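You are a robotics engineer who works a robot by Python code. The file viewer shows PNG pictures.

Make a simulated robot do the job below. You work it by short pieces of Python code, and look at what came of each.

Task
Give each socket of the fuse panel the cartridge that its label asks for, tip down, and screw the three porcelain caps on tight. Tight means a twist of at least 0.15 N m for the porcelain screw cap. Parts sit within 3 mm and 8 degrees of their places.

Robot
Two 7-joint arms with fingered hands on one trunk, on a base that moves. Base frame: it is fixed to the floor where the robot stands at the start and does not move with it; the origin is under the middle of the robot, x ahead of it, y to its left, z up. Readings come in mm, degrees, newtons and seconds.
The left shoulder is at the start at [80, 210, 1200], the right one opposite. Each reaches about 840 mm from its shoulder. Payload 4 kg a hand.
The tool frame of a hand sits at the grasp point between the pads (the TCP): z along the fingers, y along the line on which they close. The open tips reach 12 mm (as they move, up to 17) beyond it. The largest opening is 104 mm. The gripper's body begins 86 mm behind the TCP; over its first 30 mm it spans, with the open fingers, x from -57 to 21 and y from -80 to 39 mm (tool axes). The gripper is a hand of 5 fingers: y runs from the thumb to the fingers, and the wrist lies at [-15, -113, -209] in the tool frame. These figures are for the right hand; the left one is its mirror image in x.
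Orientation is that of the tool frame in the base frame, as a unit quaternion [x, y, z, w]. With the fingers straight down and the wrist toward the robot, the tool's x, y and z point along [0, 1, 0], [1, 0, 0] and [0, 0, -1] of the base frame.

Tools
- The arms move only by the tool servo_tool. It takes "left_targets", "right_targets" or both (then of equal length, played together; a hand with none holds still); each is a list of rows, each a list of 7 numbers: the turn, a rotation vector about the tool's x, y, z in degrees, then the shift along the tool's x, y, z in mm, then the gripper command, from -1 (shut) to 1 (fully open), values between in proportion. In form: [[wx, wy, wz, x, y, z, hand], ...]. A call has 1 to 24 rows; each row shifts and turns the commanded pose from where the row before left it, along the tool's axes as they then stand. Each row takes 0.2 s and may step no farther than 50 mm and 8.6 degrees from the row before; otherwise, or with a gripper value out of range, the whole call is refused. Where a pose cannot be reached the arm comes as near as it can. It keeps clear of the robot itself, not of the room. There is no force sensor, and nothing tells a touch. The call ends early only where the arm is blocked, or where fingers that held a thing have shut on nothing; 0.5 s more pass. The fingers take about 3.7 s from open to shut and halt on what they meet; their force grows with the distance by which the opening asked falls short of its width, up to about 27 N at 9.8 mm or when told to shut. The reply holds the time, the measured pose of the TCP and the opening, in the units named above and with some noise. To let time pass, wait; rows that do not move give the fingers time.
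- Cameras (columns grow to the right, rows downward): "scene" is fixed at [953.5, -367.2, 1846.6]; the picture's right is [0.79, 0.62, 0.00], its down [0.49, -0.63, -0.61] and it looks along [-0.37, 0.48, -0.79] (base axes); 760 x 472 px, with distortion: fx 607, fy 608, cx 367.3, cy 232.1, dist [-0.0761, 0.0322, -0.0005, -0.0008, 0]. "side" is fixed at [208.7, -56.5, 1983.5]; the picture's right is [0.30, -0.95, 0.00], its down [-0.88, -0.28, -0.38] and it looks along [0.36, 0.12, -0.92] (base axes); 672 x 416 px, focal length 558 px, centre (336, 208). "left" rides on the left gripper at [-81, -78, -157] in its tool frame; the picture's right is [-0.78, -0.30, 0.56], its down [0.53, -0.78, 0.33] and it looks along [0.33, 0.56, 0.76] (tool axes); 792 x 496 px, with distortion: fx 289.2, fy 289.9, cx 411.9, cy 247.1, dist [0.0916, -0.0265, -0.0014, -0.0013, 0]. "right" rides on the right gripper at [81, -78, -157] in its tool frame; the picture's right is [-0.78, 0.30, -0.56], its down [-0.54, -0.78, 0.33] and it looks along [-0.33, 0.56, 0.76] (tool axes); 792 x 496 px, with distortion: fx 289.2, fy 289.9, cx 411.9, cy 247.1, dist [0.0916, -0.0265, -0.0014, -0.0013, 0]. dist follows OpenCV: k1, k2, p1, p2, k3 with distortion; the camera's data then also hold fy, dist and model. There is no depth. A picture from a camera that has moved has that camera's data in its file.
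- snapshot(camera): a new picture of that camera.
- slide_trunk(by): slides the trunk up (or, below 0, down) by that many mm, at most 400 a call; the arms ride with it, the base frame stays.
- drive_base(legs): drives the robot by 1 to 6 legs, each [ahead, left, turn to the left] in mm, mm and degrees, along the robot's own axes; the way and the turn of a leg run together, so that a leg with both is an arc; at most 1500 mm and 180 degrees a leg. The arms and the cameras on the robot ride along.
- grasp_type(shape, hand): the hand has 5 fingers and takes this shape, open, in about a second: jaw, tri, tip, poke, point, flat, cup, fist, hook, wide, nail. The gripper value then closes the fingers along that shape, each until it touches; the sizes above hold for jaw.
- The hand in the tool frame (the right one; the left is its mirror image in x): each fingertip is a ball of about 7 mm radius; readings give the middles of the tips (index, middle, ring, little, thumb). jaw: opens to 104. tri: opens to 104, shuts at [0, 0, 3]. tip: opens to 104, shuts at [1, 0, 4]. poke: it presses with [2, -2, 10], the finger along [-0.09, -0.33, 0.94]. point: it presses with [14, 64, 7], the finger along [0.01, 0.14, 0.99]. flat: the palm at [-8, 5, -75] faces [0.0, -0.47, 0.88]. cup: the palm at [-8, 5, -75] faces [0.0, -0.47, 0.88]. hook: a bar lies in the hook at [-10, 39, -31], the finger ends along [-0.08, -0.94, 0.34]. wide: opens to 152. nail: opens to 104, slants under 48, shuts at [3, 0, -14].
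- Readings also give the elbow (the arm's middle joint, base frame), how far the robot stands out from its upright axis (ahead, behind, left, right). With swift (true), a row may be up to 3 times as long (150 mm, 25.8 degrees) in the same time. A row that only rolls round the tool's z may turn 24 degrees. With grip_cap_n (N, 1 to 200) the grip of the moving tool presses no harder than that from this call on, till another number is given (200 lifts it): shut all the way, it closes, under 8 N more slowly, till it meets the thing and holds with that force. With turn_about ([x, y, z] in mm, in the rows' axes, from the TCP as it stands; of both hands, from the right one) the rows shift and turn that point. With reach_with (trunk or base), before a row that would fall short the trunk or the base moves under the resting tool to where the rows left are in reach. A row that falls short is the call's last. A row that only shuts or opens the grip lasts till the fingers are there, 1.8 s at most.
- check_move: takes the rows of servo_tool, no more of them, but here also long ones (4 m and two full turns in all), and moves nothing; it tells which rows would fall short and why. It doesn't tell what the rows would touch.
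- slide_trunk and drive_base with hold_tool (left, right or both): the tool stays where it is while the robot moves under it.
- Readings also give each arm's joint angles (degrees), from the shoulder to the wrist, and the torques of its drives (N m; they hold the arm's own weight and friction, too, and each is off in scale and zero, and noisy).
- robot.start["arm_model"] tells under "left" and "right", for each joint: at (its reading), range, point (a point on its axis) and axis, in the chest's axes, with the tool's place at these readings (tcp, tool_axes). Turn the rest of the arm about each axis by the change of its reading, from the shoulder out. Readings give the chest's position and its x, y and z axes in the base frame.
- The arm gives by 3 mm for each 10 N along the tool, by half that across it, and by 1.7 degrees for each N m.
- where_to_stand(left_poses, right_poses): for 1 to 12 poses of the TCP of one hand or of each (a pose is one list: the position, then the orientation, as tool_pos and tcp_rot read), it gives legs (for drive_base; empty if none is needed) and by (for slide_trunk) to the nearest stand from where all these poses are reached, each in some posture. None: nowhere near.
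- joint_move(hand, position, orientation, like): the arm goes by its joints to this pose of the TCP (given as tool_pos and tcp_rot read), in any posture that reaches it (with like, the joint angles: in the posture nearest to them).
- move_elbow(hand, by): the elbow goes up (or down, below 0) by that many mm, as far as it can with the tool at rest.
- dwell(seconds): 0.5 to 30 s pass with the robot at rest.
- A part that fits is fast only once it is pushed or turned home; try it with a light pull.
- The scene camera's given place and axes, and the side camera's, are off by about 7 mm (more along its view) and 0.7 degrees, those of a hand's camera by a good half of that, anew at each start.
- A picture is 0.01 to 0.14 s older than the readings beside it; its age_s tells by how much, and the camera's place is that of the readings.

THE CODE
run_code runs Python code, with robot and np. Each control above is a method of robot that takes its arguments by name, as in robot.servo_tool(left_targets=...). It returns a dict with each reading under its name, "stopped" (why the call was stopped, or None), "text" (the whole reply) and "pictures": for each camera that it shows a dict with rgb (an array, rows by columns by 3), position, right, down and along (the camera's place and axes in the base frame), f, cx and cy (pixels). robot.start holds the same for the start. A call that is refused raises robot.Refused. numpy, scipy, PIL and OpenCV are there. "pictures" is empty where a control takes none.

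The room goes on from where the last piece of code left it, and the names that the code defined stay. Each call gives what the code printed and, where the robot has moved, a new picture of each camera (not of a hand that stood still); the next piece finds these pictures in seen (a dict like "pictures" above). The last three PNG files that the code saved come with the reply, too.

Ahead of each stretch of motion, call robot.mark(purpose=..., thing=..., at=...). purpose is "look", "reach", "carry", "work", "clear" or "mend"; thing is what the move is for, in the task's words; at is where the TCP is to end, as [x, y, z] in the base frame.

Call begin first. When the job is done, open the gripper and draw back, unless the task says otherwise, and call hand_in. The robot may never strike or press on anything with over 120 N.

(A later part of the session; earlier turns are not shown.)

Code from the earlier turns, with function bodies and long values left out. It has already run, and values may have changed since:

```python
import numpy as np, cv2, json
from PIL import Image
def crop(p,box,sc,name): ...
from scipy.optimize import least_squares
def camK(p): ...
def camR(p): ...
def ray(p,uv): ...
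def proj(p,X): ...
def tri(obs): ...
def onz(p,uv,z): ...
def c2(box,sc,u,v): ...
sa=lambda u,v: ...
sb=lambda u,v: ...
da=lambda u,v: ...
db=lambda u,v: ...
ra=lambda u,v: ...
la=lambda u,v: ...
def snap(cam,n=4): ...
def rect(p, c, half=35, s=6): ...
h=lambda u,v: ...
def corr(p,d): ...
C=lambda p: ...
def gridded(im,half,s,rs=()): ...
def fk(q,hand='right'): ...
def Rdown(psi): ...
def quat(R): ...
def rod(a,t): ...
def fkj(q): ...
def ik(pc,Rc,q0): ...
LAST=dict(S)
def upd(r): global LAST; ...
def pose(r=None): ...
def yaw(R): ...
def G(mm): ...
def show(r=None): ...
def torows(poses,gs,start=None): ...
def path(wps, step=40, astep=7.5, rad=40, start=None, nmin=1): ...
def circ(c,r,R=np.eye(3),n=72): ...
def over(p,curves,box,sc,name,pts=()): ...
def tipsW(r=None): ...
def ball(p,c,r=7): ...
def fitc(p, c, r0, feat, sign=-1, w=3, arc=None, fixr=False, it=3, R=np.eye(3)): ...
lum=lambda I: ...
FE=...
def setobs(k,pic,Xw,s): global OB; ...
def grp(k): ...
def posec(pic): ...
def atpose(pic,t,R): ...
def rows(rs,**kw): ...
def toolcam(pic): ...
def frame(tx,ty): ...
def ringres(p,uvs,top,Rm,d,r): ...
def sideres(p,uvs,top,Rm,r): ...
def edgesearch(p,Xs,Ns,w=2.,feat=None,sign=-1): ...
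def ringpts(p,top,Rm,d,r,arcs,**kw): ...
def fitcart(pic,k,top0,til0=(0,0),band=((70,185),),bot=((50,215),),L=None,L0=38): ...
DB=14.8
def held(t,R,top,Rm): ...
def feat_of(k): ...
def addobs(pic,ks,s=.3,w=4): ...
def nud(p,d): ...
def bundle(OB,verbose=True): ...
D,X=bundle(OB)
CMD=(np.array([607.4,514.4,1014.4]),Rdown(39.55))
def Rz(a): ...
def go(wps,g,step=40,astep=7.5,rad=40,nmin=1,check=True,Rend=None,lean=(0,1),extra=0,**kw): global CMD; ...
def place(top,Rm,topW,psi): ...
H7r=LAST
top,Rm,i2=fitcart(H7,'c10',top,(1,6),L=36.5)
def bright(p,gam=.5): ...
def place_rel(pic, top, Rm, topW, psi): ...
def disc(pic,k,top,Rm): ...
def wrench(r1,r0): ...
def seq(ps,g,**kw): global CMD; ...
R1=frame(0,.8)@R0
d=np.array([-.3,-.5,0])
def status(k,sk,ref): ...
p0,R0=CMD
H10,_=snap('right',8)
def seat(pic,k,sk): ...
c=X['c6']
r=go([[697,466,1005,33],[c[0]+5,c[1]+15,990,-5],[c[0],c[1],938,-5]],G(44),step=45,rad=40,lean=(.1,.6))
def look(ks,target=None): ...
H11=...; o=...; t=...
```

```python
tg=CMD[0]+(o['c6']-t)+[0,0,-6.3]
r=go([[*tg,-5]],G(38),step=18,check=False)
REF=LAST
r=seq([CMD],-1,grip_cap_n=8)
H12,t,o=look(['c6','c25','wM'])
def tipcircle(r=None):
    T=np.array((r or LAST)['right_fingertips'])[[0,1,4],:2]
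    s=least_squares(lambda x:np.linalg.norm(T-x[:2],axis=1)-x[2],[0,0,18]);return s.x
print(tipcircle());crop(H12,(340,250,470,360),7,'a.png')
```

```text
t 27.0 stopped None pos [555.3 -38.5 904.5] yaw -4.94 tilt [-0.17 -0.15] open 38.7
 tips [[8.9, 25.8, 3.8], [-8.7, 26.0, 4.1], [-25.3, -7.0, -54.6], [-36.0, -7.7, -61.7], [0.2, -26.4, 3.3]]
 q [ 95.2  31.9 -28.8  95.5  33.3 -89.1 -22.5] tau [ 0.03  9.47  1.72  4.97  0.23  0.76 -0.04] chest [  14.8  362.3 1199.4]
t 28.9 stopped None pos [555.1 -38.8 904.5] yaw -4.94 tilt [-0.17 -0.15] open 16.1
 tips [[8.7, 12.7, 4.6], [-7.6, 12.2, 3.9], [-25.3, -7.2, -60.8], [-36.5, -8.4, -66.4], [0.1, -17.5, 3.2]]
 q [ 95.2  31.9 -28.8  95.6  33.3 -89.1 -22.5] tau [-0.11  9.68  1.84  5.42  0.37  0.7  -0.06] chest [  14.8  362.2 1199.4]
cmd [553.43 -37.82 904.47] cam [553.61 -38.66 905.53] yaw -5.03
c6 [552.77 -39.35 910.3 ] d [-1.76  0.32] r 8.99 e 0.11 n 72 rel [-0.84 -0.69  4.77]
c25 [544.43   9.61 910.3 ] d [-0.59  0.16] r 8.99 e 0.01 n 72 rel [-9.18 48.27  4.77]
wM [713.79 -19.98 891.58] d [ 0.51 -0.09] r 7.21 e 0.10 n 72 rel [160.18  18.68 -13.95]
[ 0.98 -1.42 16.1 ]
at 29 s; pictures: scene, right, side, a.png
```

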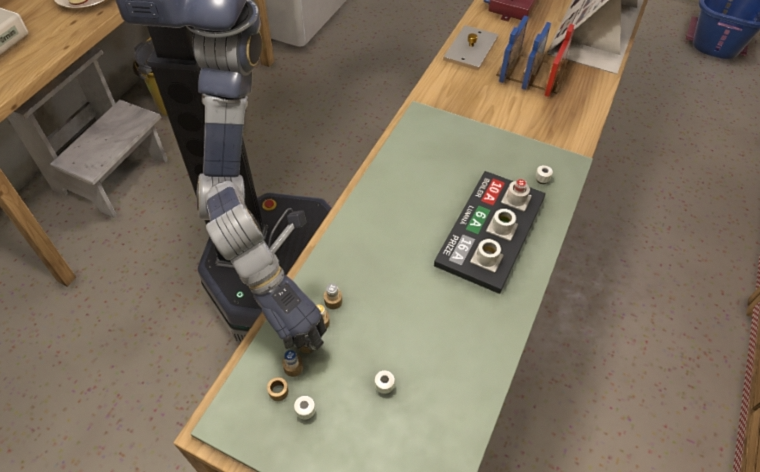

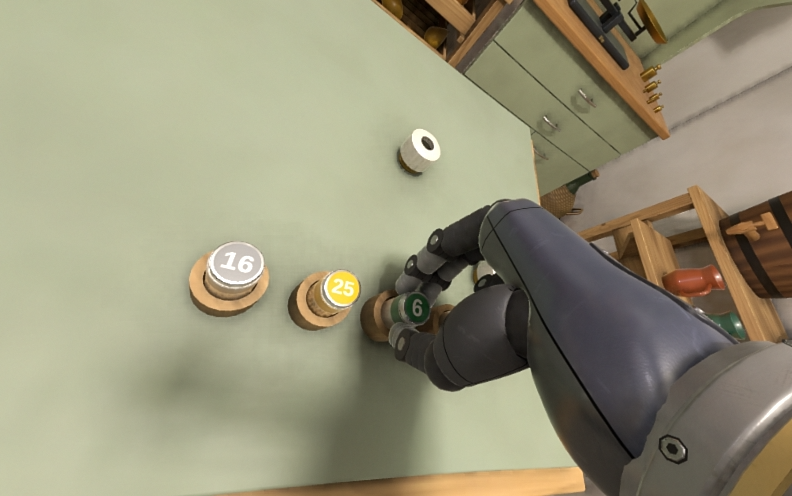

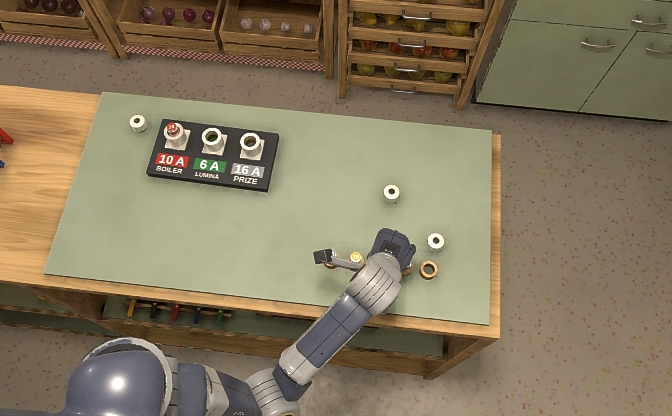

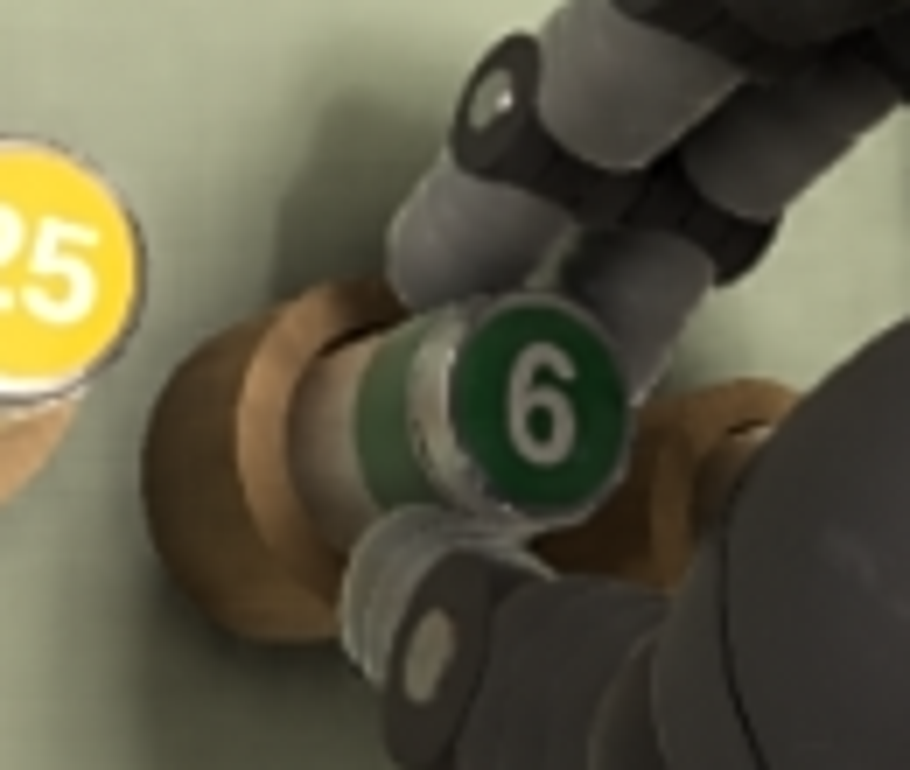

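```python
s=X['s6'];p0=CMD[0]
robot.mark(purpose='carry',thing='6 A cartridge',at=(s+[0,0,14]).tolist())
r=go([[p0[0],p0[1],1000,-5],[s[0],s[1]-10,1020,25],[s[0]+.8,s[1]+.5,s[2]+44+10,25]],-1,step=40,rad=45)
def hover(k,sk,top0=(-1,0,5.5),til=(0,0)):
    global top,Rm,REF
    REF=LAST
    pic,_=snap('right',10);t,R=posec(pic);print('cmd',CMD[0],'cam',t)
    top,Rm,i2=fitcart(pic,k,np.array(top0,float),til,L=36.5)
    tw,Rw=held(t,R,top,Rm);p=C(pic)
    vd=np.degrees(np.arctan2(*(p['position']-X[sk])[1::-1]))
    so=fitc(bright(p,.7),X[sk],13.8,lum,1,w=3,arc=[(vd-95,vd+85)],fixr=True);print('mouth',so,so[0]-X[sk])
    print('top',tw-so[0],'axis',np.degrees(Rw[:2,2]),'end',tw-36.5*Rw[:,2]-so[0])
    sc,_=snap('scene',8)
    cs=[circ(tw,8.85,Rw),circ(tw-DB*Rw[:,2],11,Rw),circ(tw-36.5*Rw[:,2],11,Rw),circ(so[0],13.8)]
    dd=X[sk]-so[0];u,v=proj(C(sc),X[sk])[0].astype(int)
    Image.fromarray(np.hstack([over(bright(C(sc),.7),c_,(u-25,v-35,u+25,v+20),12,None) for c_ in ([],[c+dd for c in cs])])).save('b.png')
    over(bright(p,.7),cs,(330,270,450,360),9,'a.png')
    return pic,so[0]
if r: H13,so=hover('c6','s6')
```

```text
17 check: every row is in reach
t 32.8 stopped None pos [711.8 389.2 972.6] yaw 25.07 tilt [-0.12 -0.19] open 16.1
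 tips [[8.7, 12.6, 4.0], [-8.6, 12.0, 4.7], [-24.7, -3.6, -64.4], [-37.4, -6.2, -71.5], [0.2, -18.3, 2.5]]
 q [ 37.   55.9 -39.   77.2  30.  -83.9  10.1] tau [-0.05 13.17  2.92  5.11 -0.23  0.86 -0.05] chest [  16.3  363.5 1198.5]
cmd [709.51 388.46 972.37] cam [710.71 388.74 971.88]
top [-0.92 -0.62  5.36] tilt [0.03 0.82] L 36.505851756076915 res 0.13461726472555746 45 12 21 body end [ -0.94  -1.15 -31.14]
mouth (array([708.41, 387.27, 918.37]), np.float64(13.8), np.float64(0.09470058168388995), 45) [-0.3  -0.69  0.  ]
top [ 1.73  0.53 58.88] axis [-0.3  0.9] end [ 1.92 -0.05 22.38]
at 33 s; pictures: scene, right, side, b.png, a.png
```

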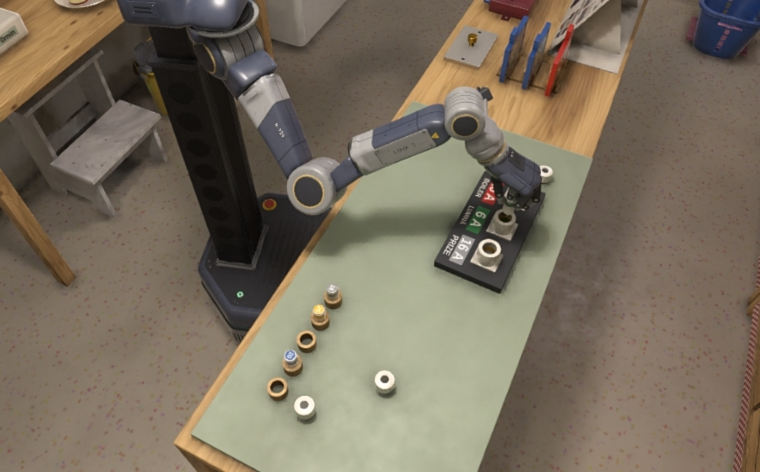

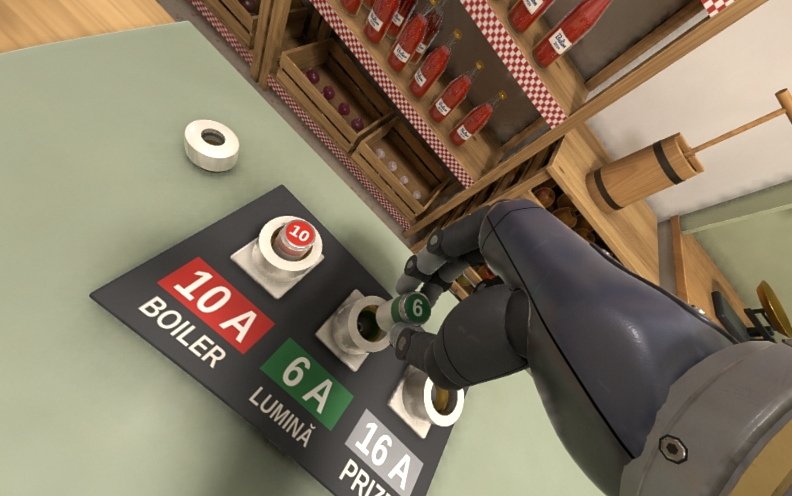

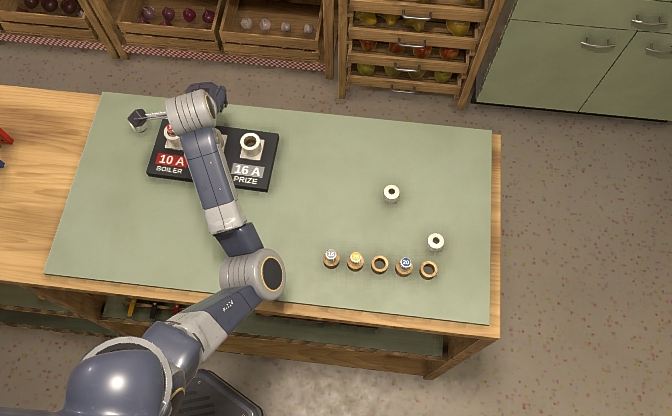

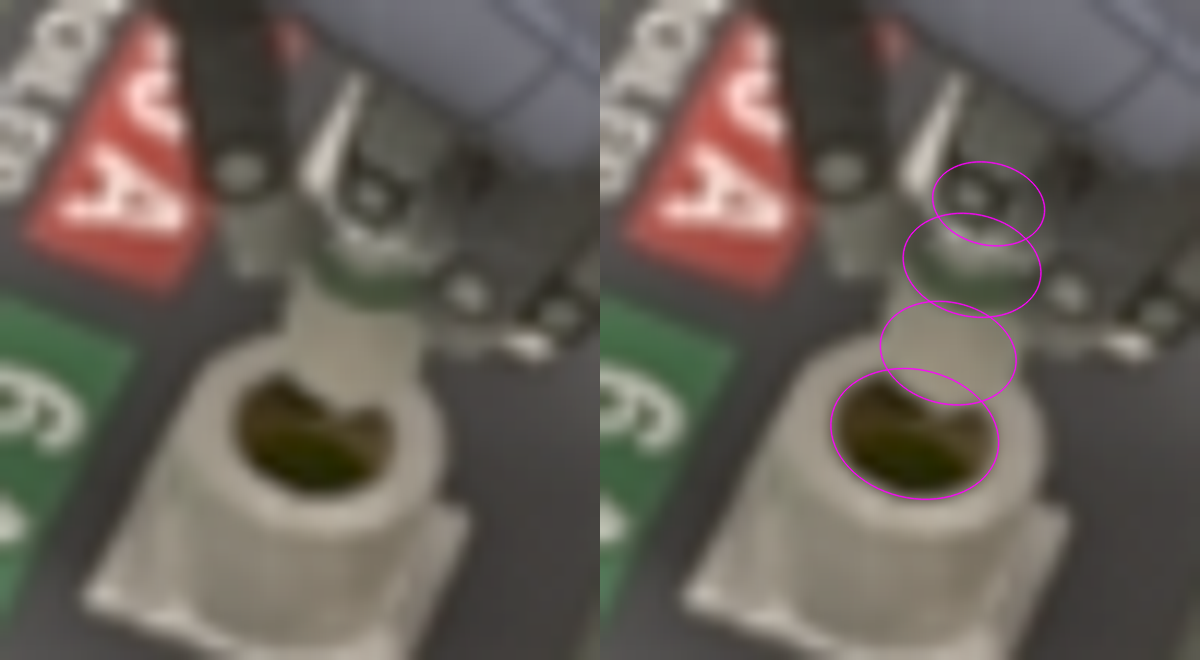

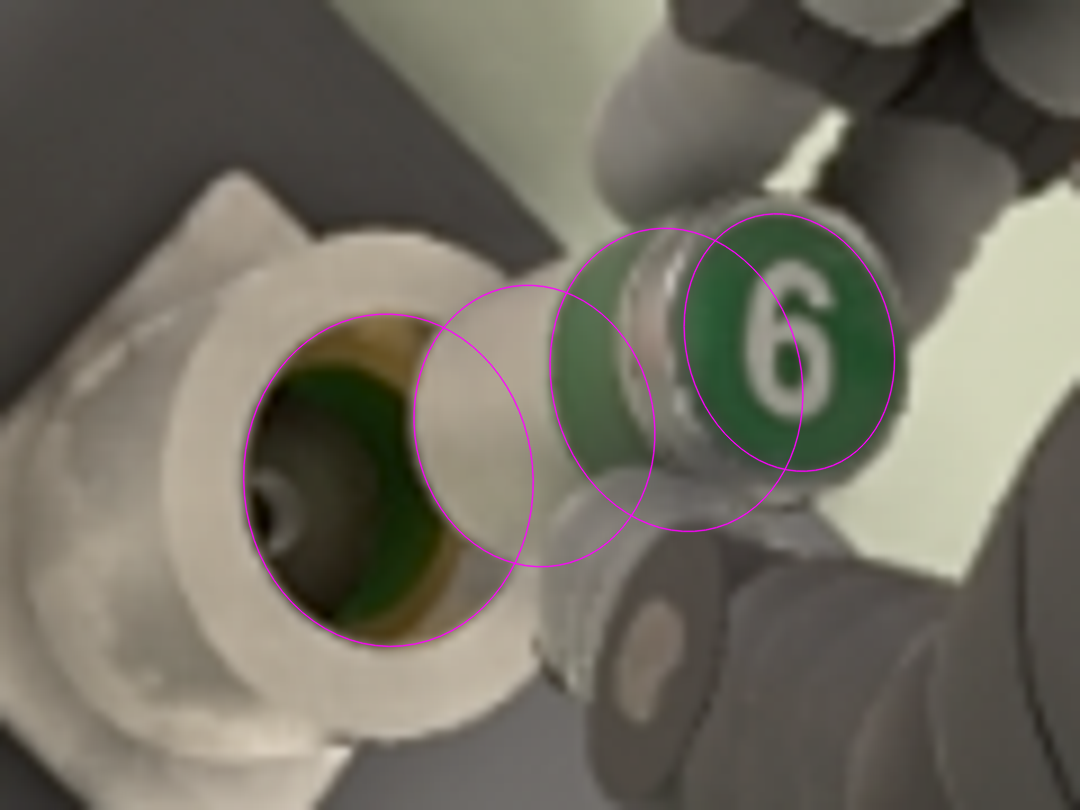

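```python
p0=CMD[0]+[-1.9,0.1,0]
r=go([[p0[0],p0[1],p0[2]-10,25],[p0[0],p0[1],p0[2]-30.5,25]],-1,step=10,rad=4,check=False)
def mid(k,sk):
    pic,_=snap('right',12);t,R=posec(pic);print('cmd',CMD[0],'cam',t,'force',wrench(LAST,REF))
    p=C(pic);disc(pic,k,top,Rm);tw,Rw=held(t,R,top,Rm)
    vd=np.degrees(np.arctan2(*(p['position']-X[sk])[1::-1]))
    so=fitc(bright(p,.7),X[sk],13.8,lum,1,w=2,arc=[(vd-85,vd+60)],fixr=True);print('mouth',so,so[0]-X[sk])
    s2=fitc(bright(p,.7),X[sk],21.0,lum,-1,w=2,arc=[(vd-110,vd+60)],fixr=True);print('outer',s2[0]-X[sk],s2[2:])
    print('top',tw-so[0],'axis',np.degrees(Rw[:2,2]),'tip',tw-50*Rw[:,2]-so[0])
    q=bright(p,.55)
    Image.fromarray(np.hstack([rect(q,so[0],25,14),gridded(rect(q,so[0],25,14),25,14,[11,13.8,21])])).save('a.png')
    return pic,tw-50*Rw[:,2]-so[0]
H14,e=mid('c6','s6')
```

```text
t 34.3 stopped None pos [707.4 387.7 940.2] yaw 25.07 tilt [-0.12 -0.19] open 16.1
 tips [[8.7, 12.6, 4.0], [-8.6, 12.0, 4.7], [-24.7, -3.6, -64.4], [-37.4, -6.2, -71.5], [0.2, -18.3, 2.5]]
 q [ 37.8  51.6 -40.   77.5  28.1 -80.5   9.4] tau [ 0.16 12.99  2.64  5.43 -0.12  0.86 -0.05] chest [  16.2  363.5 1198.5]
cmd [707.61 388.56 941.87] cam [706.42 387.02 941.17] force [ 0.47 -0.19 -0.41]
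disc shift in hand [-0.01  0.   -0.  ] r 8.84 72
mouth (array([707.95, 386.23, 918.37]), np.float64(13.8), np.float64(0.09479101777896126), 33) [-0.76 -1.72  0.  ]
outer [-0.45 -1.64  0.  ] (np.float64(0.09610490676313077), 20)
top [-2.09 -0.16 28.17] axis [-0.22  0.83] tip [ -1.9   -0.88 -21.82]
at 34 s; pictures: scene, right, side, a.png
```

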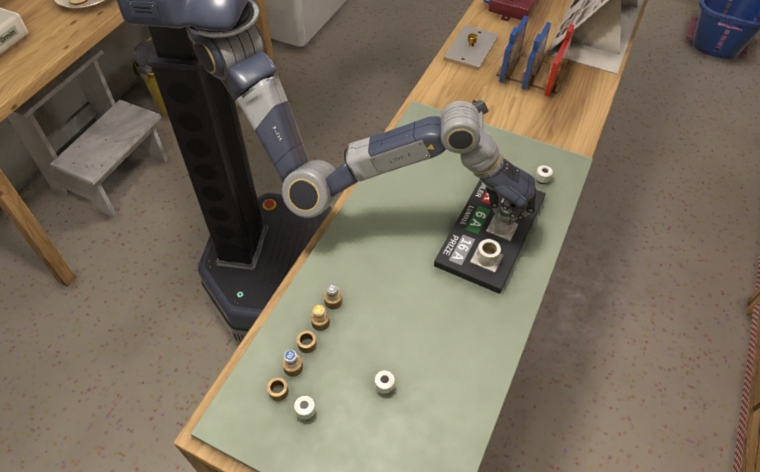

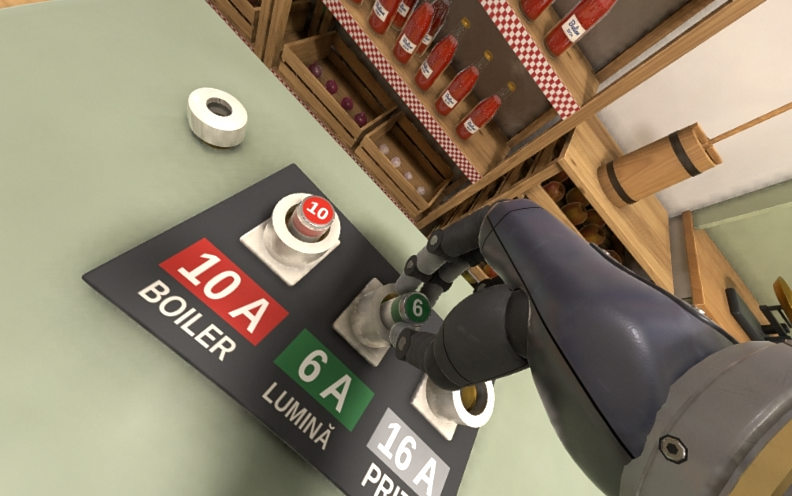

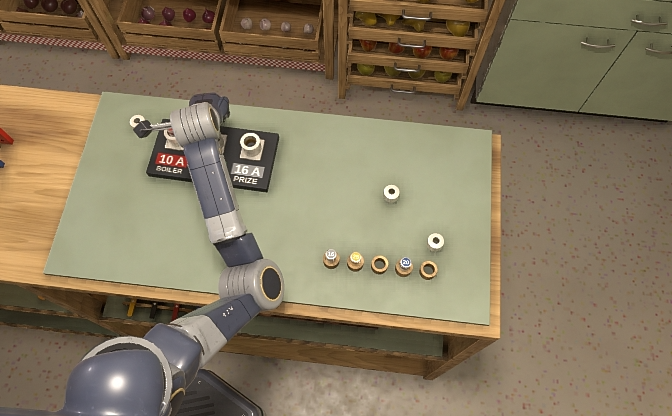

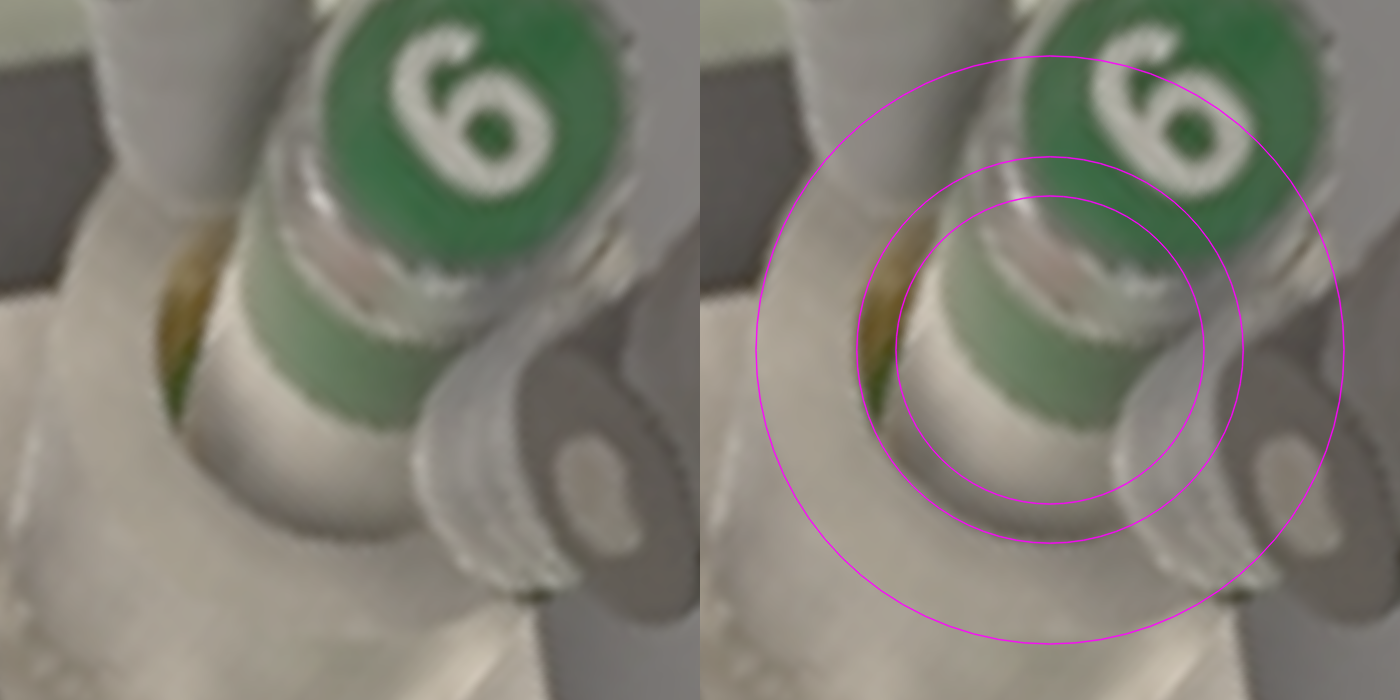

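```python
R0=CMD[1];z=CMD[0][2]
r=seq([(np.array([709.3,389.45,z-d]),R0) for d in (.5,2,4.5,7,9.3)],-1)
H15,e=mid('c6','s6')
```

```text
t 35.8 stopped None pos [708.5 389.3 933.4] yaw 25.07 tilt [-0.12 -0.19] open 16.1
 tips [[8.7, 12.6, 4.0], [-8.6, 12.0, 4.7], [-24.7, -3.6, -64.4], [-37.4, -6.2, -71.5], [-0.6, -17.9, 1.9]]
 q [ 37.5  51.  -40.2  76.7  27.6 -79.2   9.2] tau [-0.03 12.79  3.08  5.2  -0.18  0.91 -0.1 ] chest [  16.2  363.5 1198.5]
cmd [709.3  389.45 932.57] cam [709.13 389.3  932.95] force [-0.05 -0.17 -0.11]
disc shift in hand [ 0.18 -0.36  0.01] r 8.84 72
mouth (array([708.77, 387.35, 918.37]), np.float64(13.8), np.float64(0.07946551533328083), 30) [ 0.06 -0.61  0.  ]
outer [-1.71  0.26  0.  ] (np.float64(0.36207364019358046), 25)
top [-0.21  1.01 19.94] axis [-0.31  0.84] tip [  0.06   0.27 -30.05]
at 36 s; pictures: scene, right, side, a.png
```

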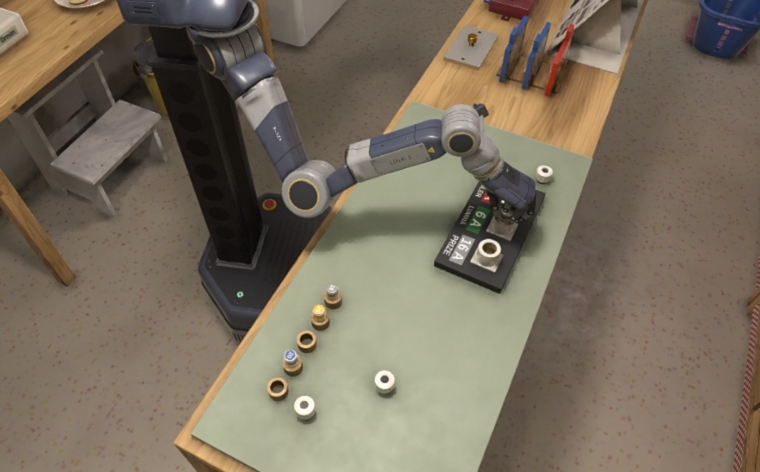

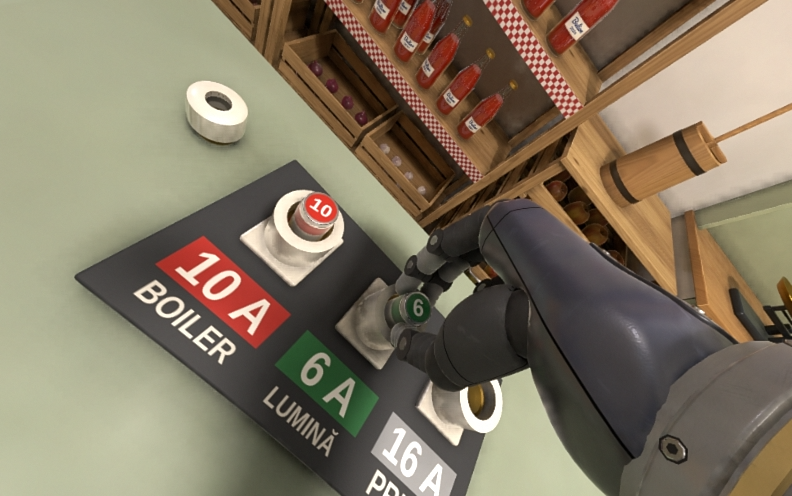

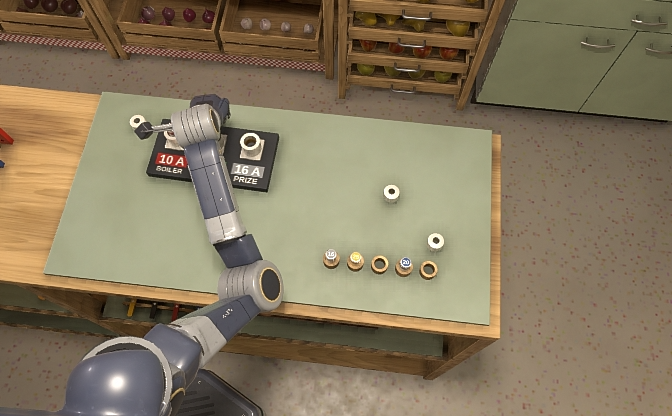

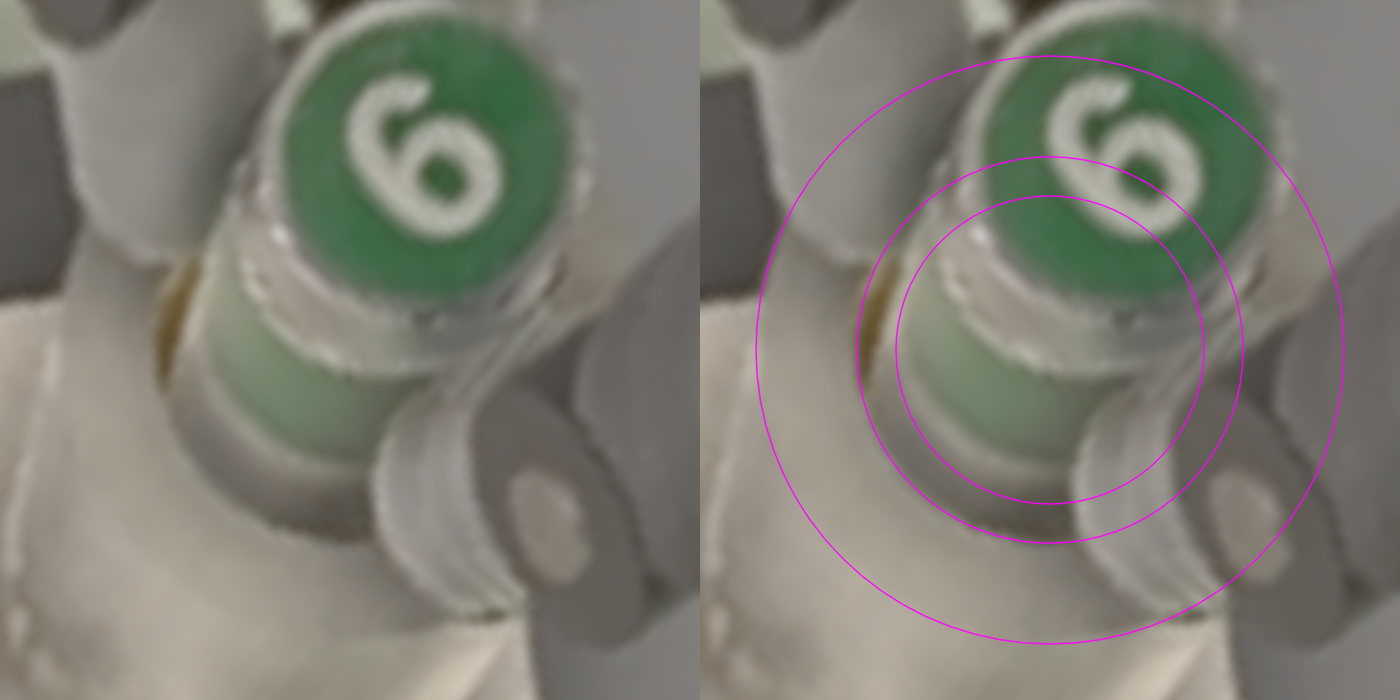

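```python
p0=CMD[0]
robot.mark(purpose='clear',thing='6 A cartridge',at=[p0[0],p0[1],975])
r=seq([CMD],G(40))
H16,_=snap('right',6)
c=X['c16'];robot.mark(purpose='reach',thing='16 A cartridge',at=(c-[0,0,6]).tolist())
r=go([[p0[0],p0[1],995,24],[c[0]+5,c[1]+10,985,0],[c[0],c[1],936,0]],G(40),step=45,rad=40)
H17,t,o=look(['c25','wM'])
def cartfit(pic,k,c0):
    p=C(pic);c=np.array(c0,float)
    for w in (2.5,1.5,1.2):
        E=ringpts(p,c,np.eye(3),0,8.85,[(0,360)],w=w)
        s=least_squares(lambda x:ringres(p,E,np.r_[x,c[2]],np.eye(3),0,8.85),c[:2],loss='cauchy',f_scale=.2);c=np.r_[s.x,c[2]]
    return c,np.median(np.abs(s.fun))
ims=[]
for pic in (H11,H12,H17):
    c,e=cartfit(pic,'c16',X['c16']);print(c,e);ims.append(gridded(rect(C(pic),c,16,14),16,14,[8.85]))
Image.fromarray(np.hstack(ims)).save('b.png')
def proud(pic,k,sk):
    p=C(pic);vd=np.degrees(np.arctan2(*(p['position']-X[sk])[1::-1]))
    so=fitc(bright(p,.7),X[sk],13.8,lum,1,w=2,arc=[(vd-80,vd+80)],fixr=True)
    c=fitc(p,so[0]+[0,0,19.5],8.85,FE[k],w=3.5)[0] if k!='c16' else cartfit(pic,k,so[0]+[0,0,19.5])[0]
    o_,v=ray(p,proj(p,c)[0]);l=(so[0]-o_)[:2]@v[:2]/(v[:2]@v[:2]);print(k,'proud',o_+l*v-so[0])
proud(H16,'c6','s6');proud(H10,'c10','s10');proud(H16,'c10','s10')
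```

```text
t 37.5 stopped None pos [708.4 389.3 933.5] yaw 25.07 tilt [-0.12 -0.19] open 39.6
 tips [[8.9, 27.1, 3.8], [-8.9, 27.8, 4.2], [-24.6, -7.5, -56.6], [-36.0, -7.9, -63.1], [0.4, -28.0, 3.9]]
 q [ 37.5  51.  -40.2  76.7  27.6 -79.2   9.2] tau [ 0.   12.86  2.67  5.19 -0.09  0.77 -0.02] chest [  16.2  363.5 1198.5]
13 check: every row is in reach
t 40.5 stopped None pos [536.3  58.4 935.3] yaw -0.08 tilt [-0.16 -0.16] open 39.3
 tips [[8.9, 27.1, 3.8], [-8.9, 27.8, 4.2], [-25.0, -6.5, -54.9], [-36.4, -9.0, -60.8], [0.4, -28.0, 3.9]]
 q [ 86.6  25.7 -26.8 112.6  29.3 -99.7 -15.9] tau [-0.25  8.33  1.23  4.87  0.16  0.69  0.02] chest [  14.   362.5 1198.9]
cmd [535.74  58.46 936.  ] cam [535.9   59.32 936.19] yaw 0.08
c25 [543.49   9.07 910.3 ] d [-1.53 -0.39] r 10.60 e 0.09 n 20 rel [  7.59 -50.25 -25.89]
wM [713.4  -15.76 891.58] d [0.12 4.14] r 7.55 e 0.30 n 24 rel [177.5  -75.08 -44.61]
[535.13  58.47 910.3 ] 0.13220336909190245
[535.7   59.38 910.3 ] 0.22202705412287393
[535.3   59.04 910.3 ] 0.32374531501570925
c6 proud [-0.02 -0.04 17.94]
c10 proud [-0.02 -0.15 19.33]
c10 proud [ 0.12 -0.29 19.37]
at 40 s; pictures: scene, right, side, b.png
```

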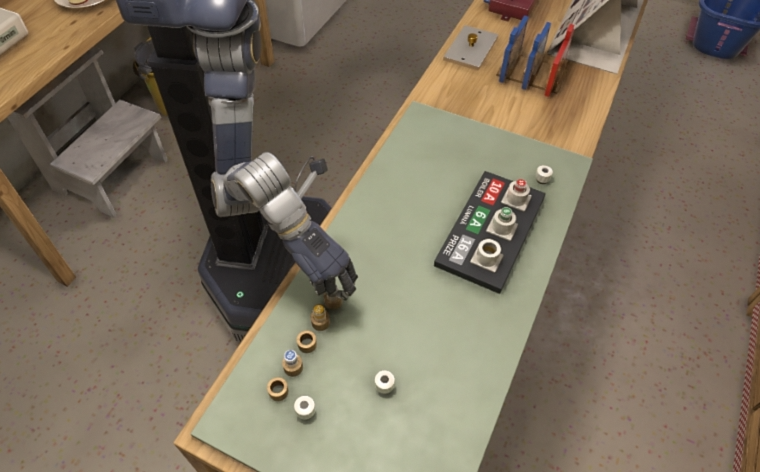

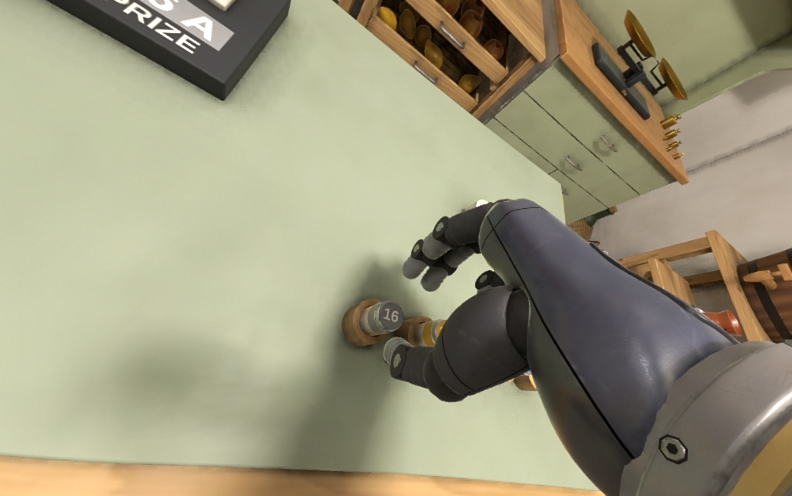

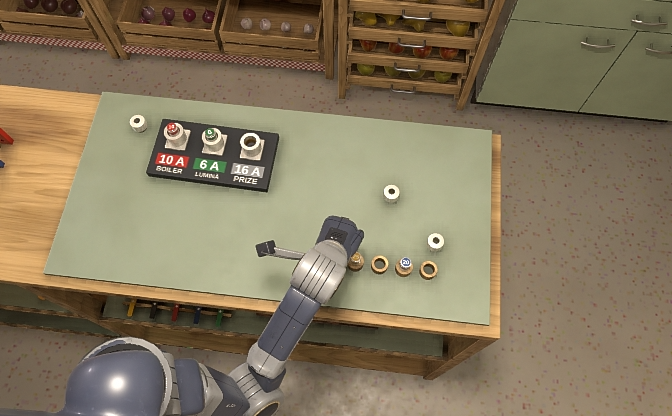

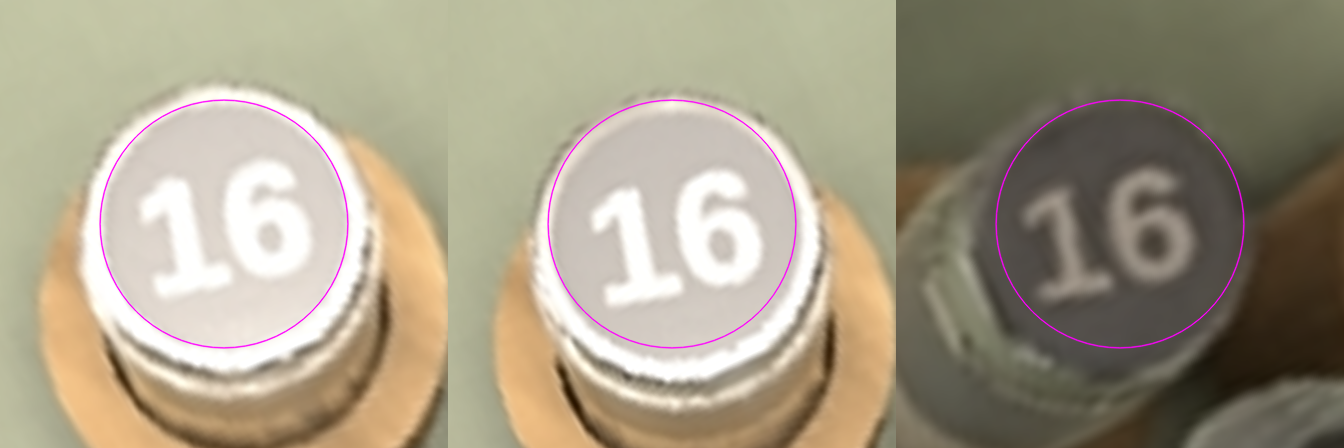

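```python
r=go([[535.4,59.0,904.3,0]],G(36),step=18,check=False)
r=seq([CMD],-1,grip_cap_n=8)
H18,_=snap('right',8);print(posec(H18)[0],tipcircle());crop(bright(H18,.7),(340,250,470,360),7,'a.png')
```

```text
t 41.7 stopped None pos [536.3  56.9 905.3] yaw -0.00 tilt [-0.16 -0.16] open 36.0
 tips [[9.1, 25.1, 4.2], [-9.1, 24.8, 3.5], [-25.0, -6.5, -54.9], [-36.4, -9.0, -60.8], [-0.2, -25.4, 2.8]]
 q [ 87.4  20.4 -27.3 111.1  26.9 -94.5 -19.9] tau [-0.04  7.05  0.98  5.19  0.27  0.73  0.  ] chest [  14.   362.5 1198.9]
t 43.6 stopped None pos [536.3  57.  905.7] yaw -0.08 tilt [-0.16 -0.16] open 12.4
 tips [[7.9, 12.4, 3.7], [-8.7, 9.4, 3.9], [-25.3, -6.3, -60.1], [-35.4, -8.0, -66.0], [-1.5, -18.9, 2.8]]
 q [ 87.4  20.4 -27.3 111.1  26.9 -94.5 -19.9] tau [-0.06  7.37  0.86  4.74  0.26  0.62 -0.02] chest [  13.9  362.6 1198.9]
[535.8   58.25 905.63] [ 2.1  -2.92 16.38]
at 44 s; pictures: scene, right, side, a.png
```

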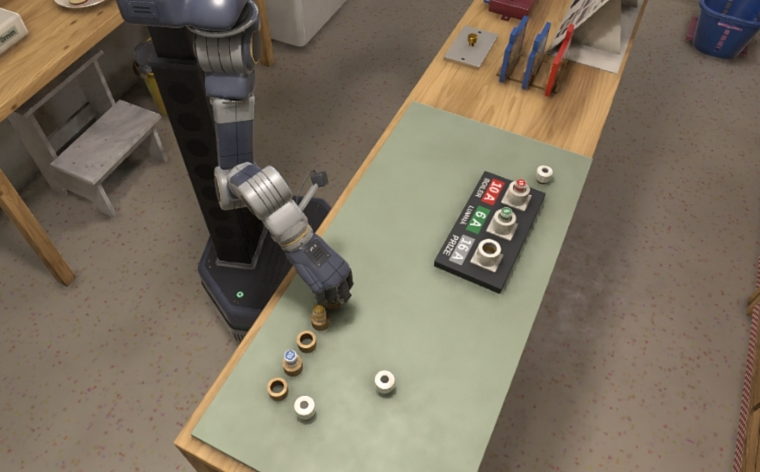

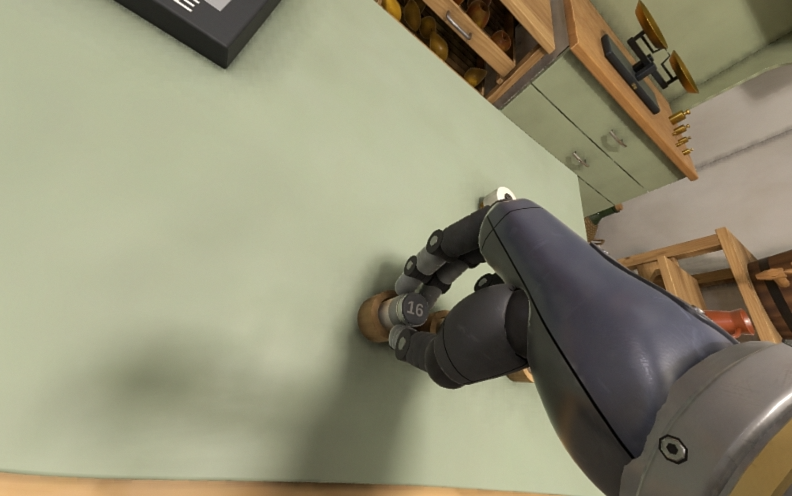

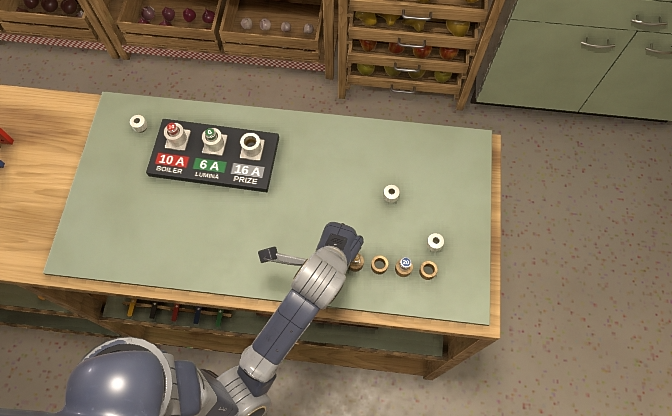

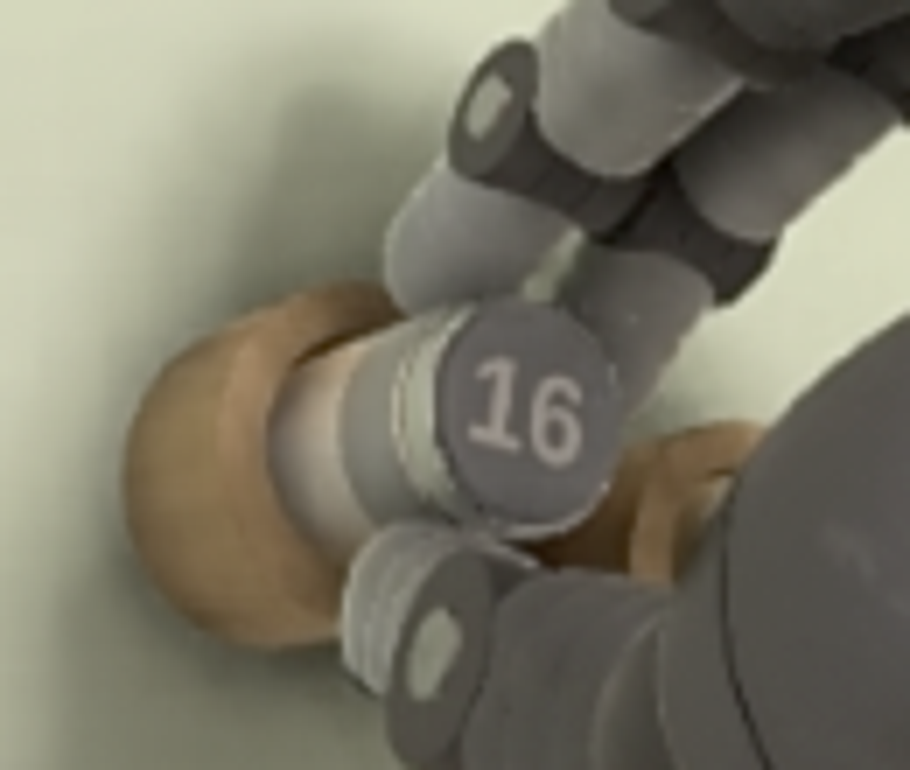

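```python
s=X['s16'];p0=CMD[0]
robot.mark(purpose='carry',thing='16 A cartridge',at=(s+[0,0,14]).tolist())
r=go([[p0[0],p0[1],1000,0],[s[0],s[1]-10,1015,20],[s[0]+2,s[1]+.3,s[2]+44+10,20]],-1,step=38,rad=45)
REF=LAST
H19,_=snap('right',12);t,R=posec(H19);print(CMD[0],t,tipcircle())
def fitgrey(pic,top0,til0=(0,0),rt=10.1):
    p=bright(toolcam(pic),.6); x=np.r_[top0,til0]
    warm=lambda I:-(I[...,0]*1.5-I[...,1]*.5)
    for it in range(4):
        top=x[:3];Rm=frame(*x[3:5]);w=3 if it==0 else 1.5
        E1=ringpts(p,top,Rm,.4,rt,[(-120,40)],w=w);E2=ringpts(p,top,Rm,DB,11,[(70,185)],w=w,feat=warm);E3=ringpts(p,top,Rm,36.5,11,[(50,215)],w=w+1)
        f=lambda x:np.r_[ringres(p,E1,x[:3],frame(*x[3:5]),.4,rt),ringres(p,E2,x[:3],frame(*x[3:5]),DB,11),ringres(p,E3,x[:3],frame(*x[3:5]),36.5,11),(x[2]-top0[2])*2]
        s=least_squares(f,x,loss='soft_l1',f_scale=.2);x=s.x
    top=x[:3];Rm=frame(*x[3:5]);print('top',top,'tilt',x[3:5],np.median(np.abs(s.fun)),len(E1),len(E2),len(E3),'end',top-36.5*Rm[:,2])
    cs=[circ(top-.4*Rm[:,2],rt,Rm),circ(top-DB*Rm[:,2],11,Rm),circ(top-36.5*Rm[:,2],11,Rm)]
    return top,Rm,np.hstack([over(p,c_,(350,275,440,350),8,None) for c_ in ([],cs)])
_,_,i1=fitgrey(H13,[-1,-.6,5.4])
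top,Rm,i2=fitgrey(H19,[-2,1,5.2])
Image.fromarray(np.vstack([i1,i2])).save('a.png')
def mouth(pic,sk,arc=(-95,85)):
    p=C(pic);vd=np.degrees(np.arctan2(*(p['position']-X[sk])[1::-1]))
    so=fitc(bright(p,.7),X[sk],13.8,lum,1,w=3,arc=[(vd+arc[0],vd+arc[1])],fixr=True);print('mouth',so,so[0]-X[sk]);return so[0]
so=mouth(H19,'s16');tw,Rw=held(t,R,top,Rm);print('tip',tw-50*Rw[:,2]-so)
proud(H19,'c6','s6');proud(H19,'c10','s10')
```

```text
14 check: every row is in reach
t 46.9 stopped None pos [724.4 301.9 972.5] yaw 19.79 tilt [-0.04 -0.25] open 14.5
 tips [[7.9, 12.4, 3.7], [-8.2, 10.2, 4.0], [-24.9, -3.9, -64.7], [-37.0, -5.3, -70.2], [-1.5, -18.9, 2.8]]
 q [ 45.4  54.1 -35.4  78.5  30.5 -85.2   4.2] tau [ 0.24 13.23  2.72  5.5  -0.02  0.79 -0.01] chest [  15.9  363.2 1198.2]
[724.53 304.02 972.37] [723.87 301.78 972.27] [ 1.78 -2.82 16.41]
top [-0.63 -0.54  5.47] tilt [0.83 0.6 ] 0.21513218734910922 20 15 21 end [ -1.15  -0.93 -31.03]
top [-2.48  0.49  5.36] tilt [-0.25 -0.16] 0.19846271549953265 20 15 21 end [ -2.32   0.6  -31.14]
mouth (array([721.92, 302.51, 918.37]), np.float64(13.8), np.float64(0.09555879999242389), 45) [-0.6  -1.22  0.  ]
tip [-0.47 -1.02  9.28]
c6 proud [-0.14  0.37 18.18]
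c10 proud [ 0.44 -0.27 18.61]
at 47 s; pictures: scene, right, side, a.png
```

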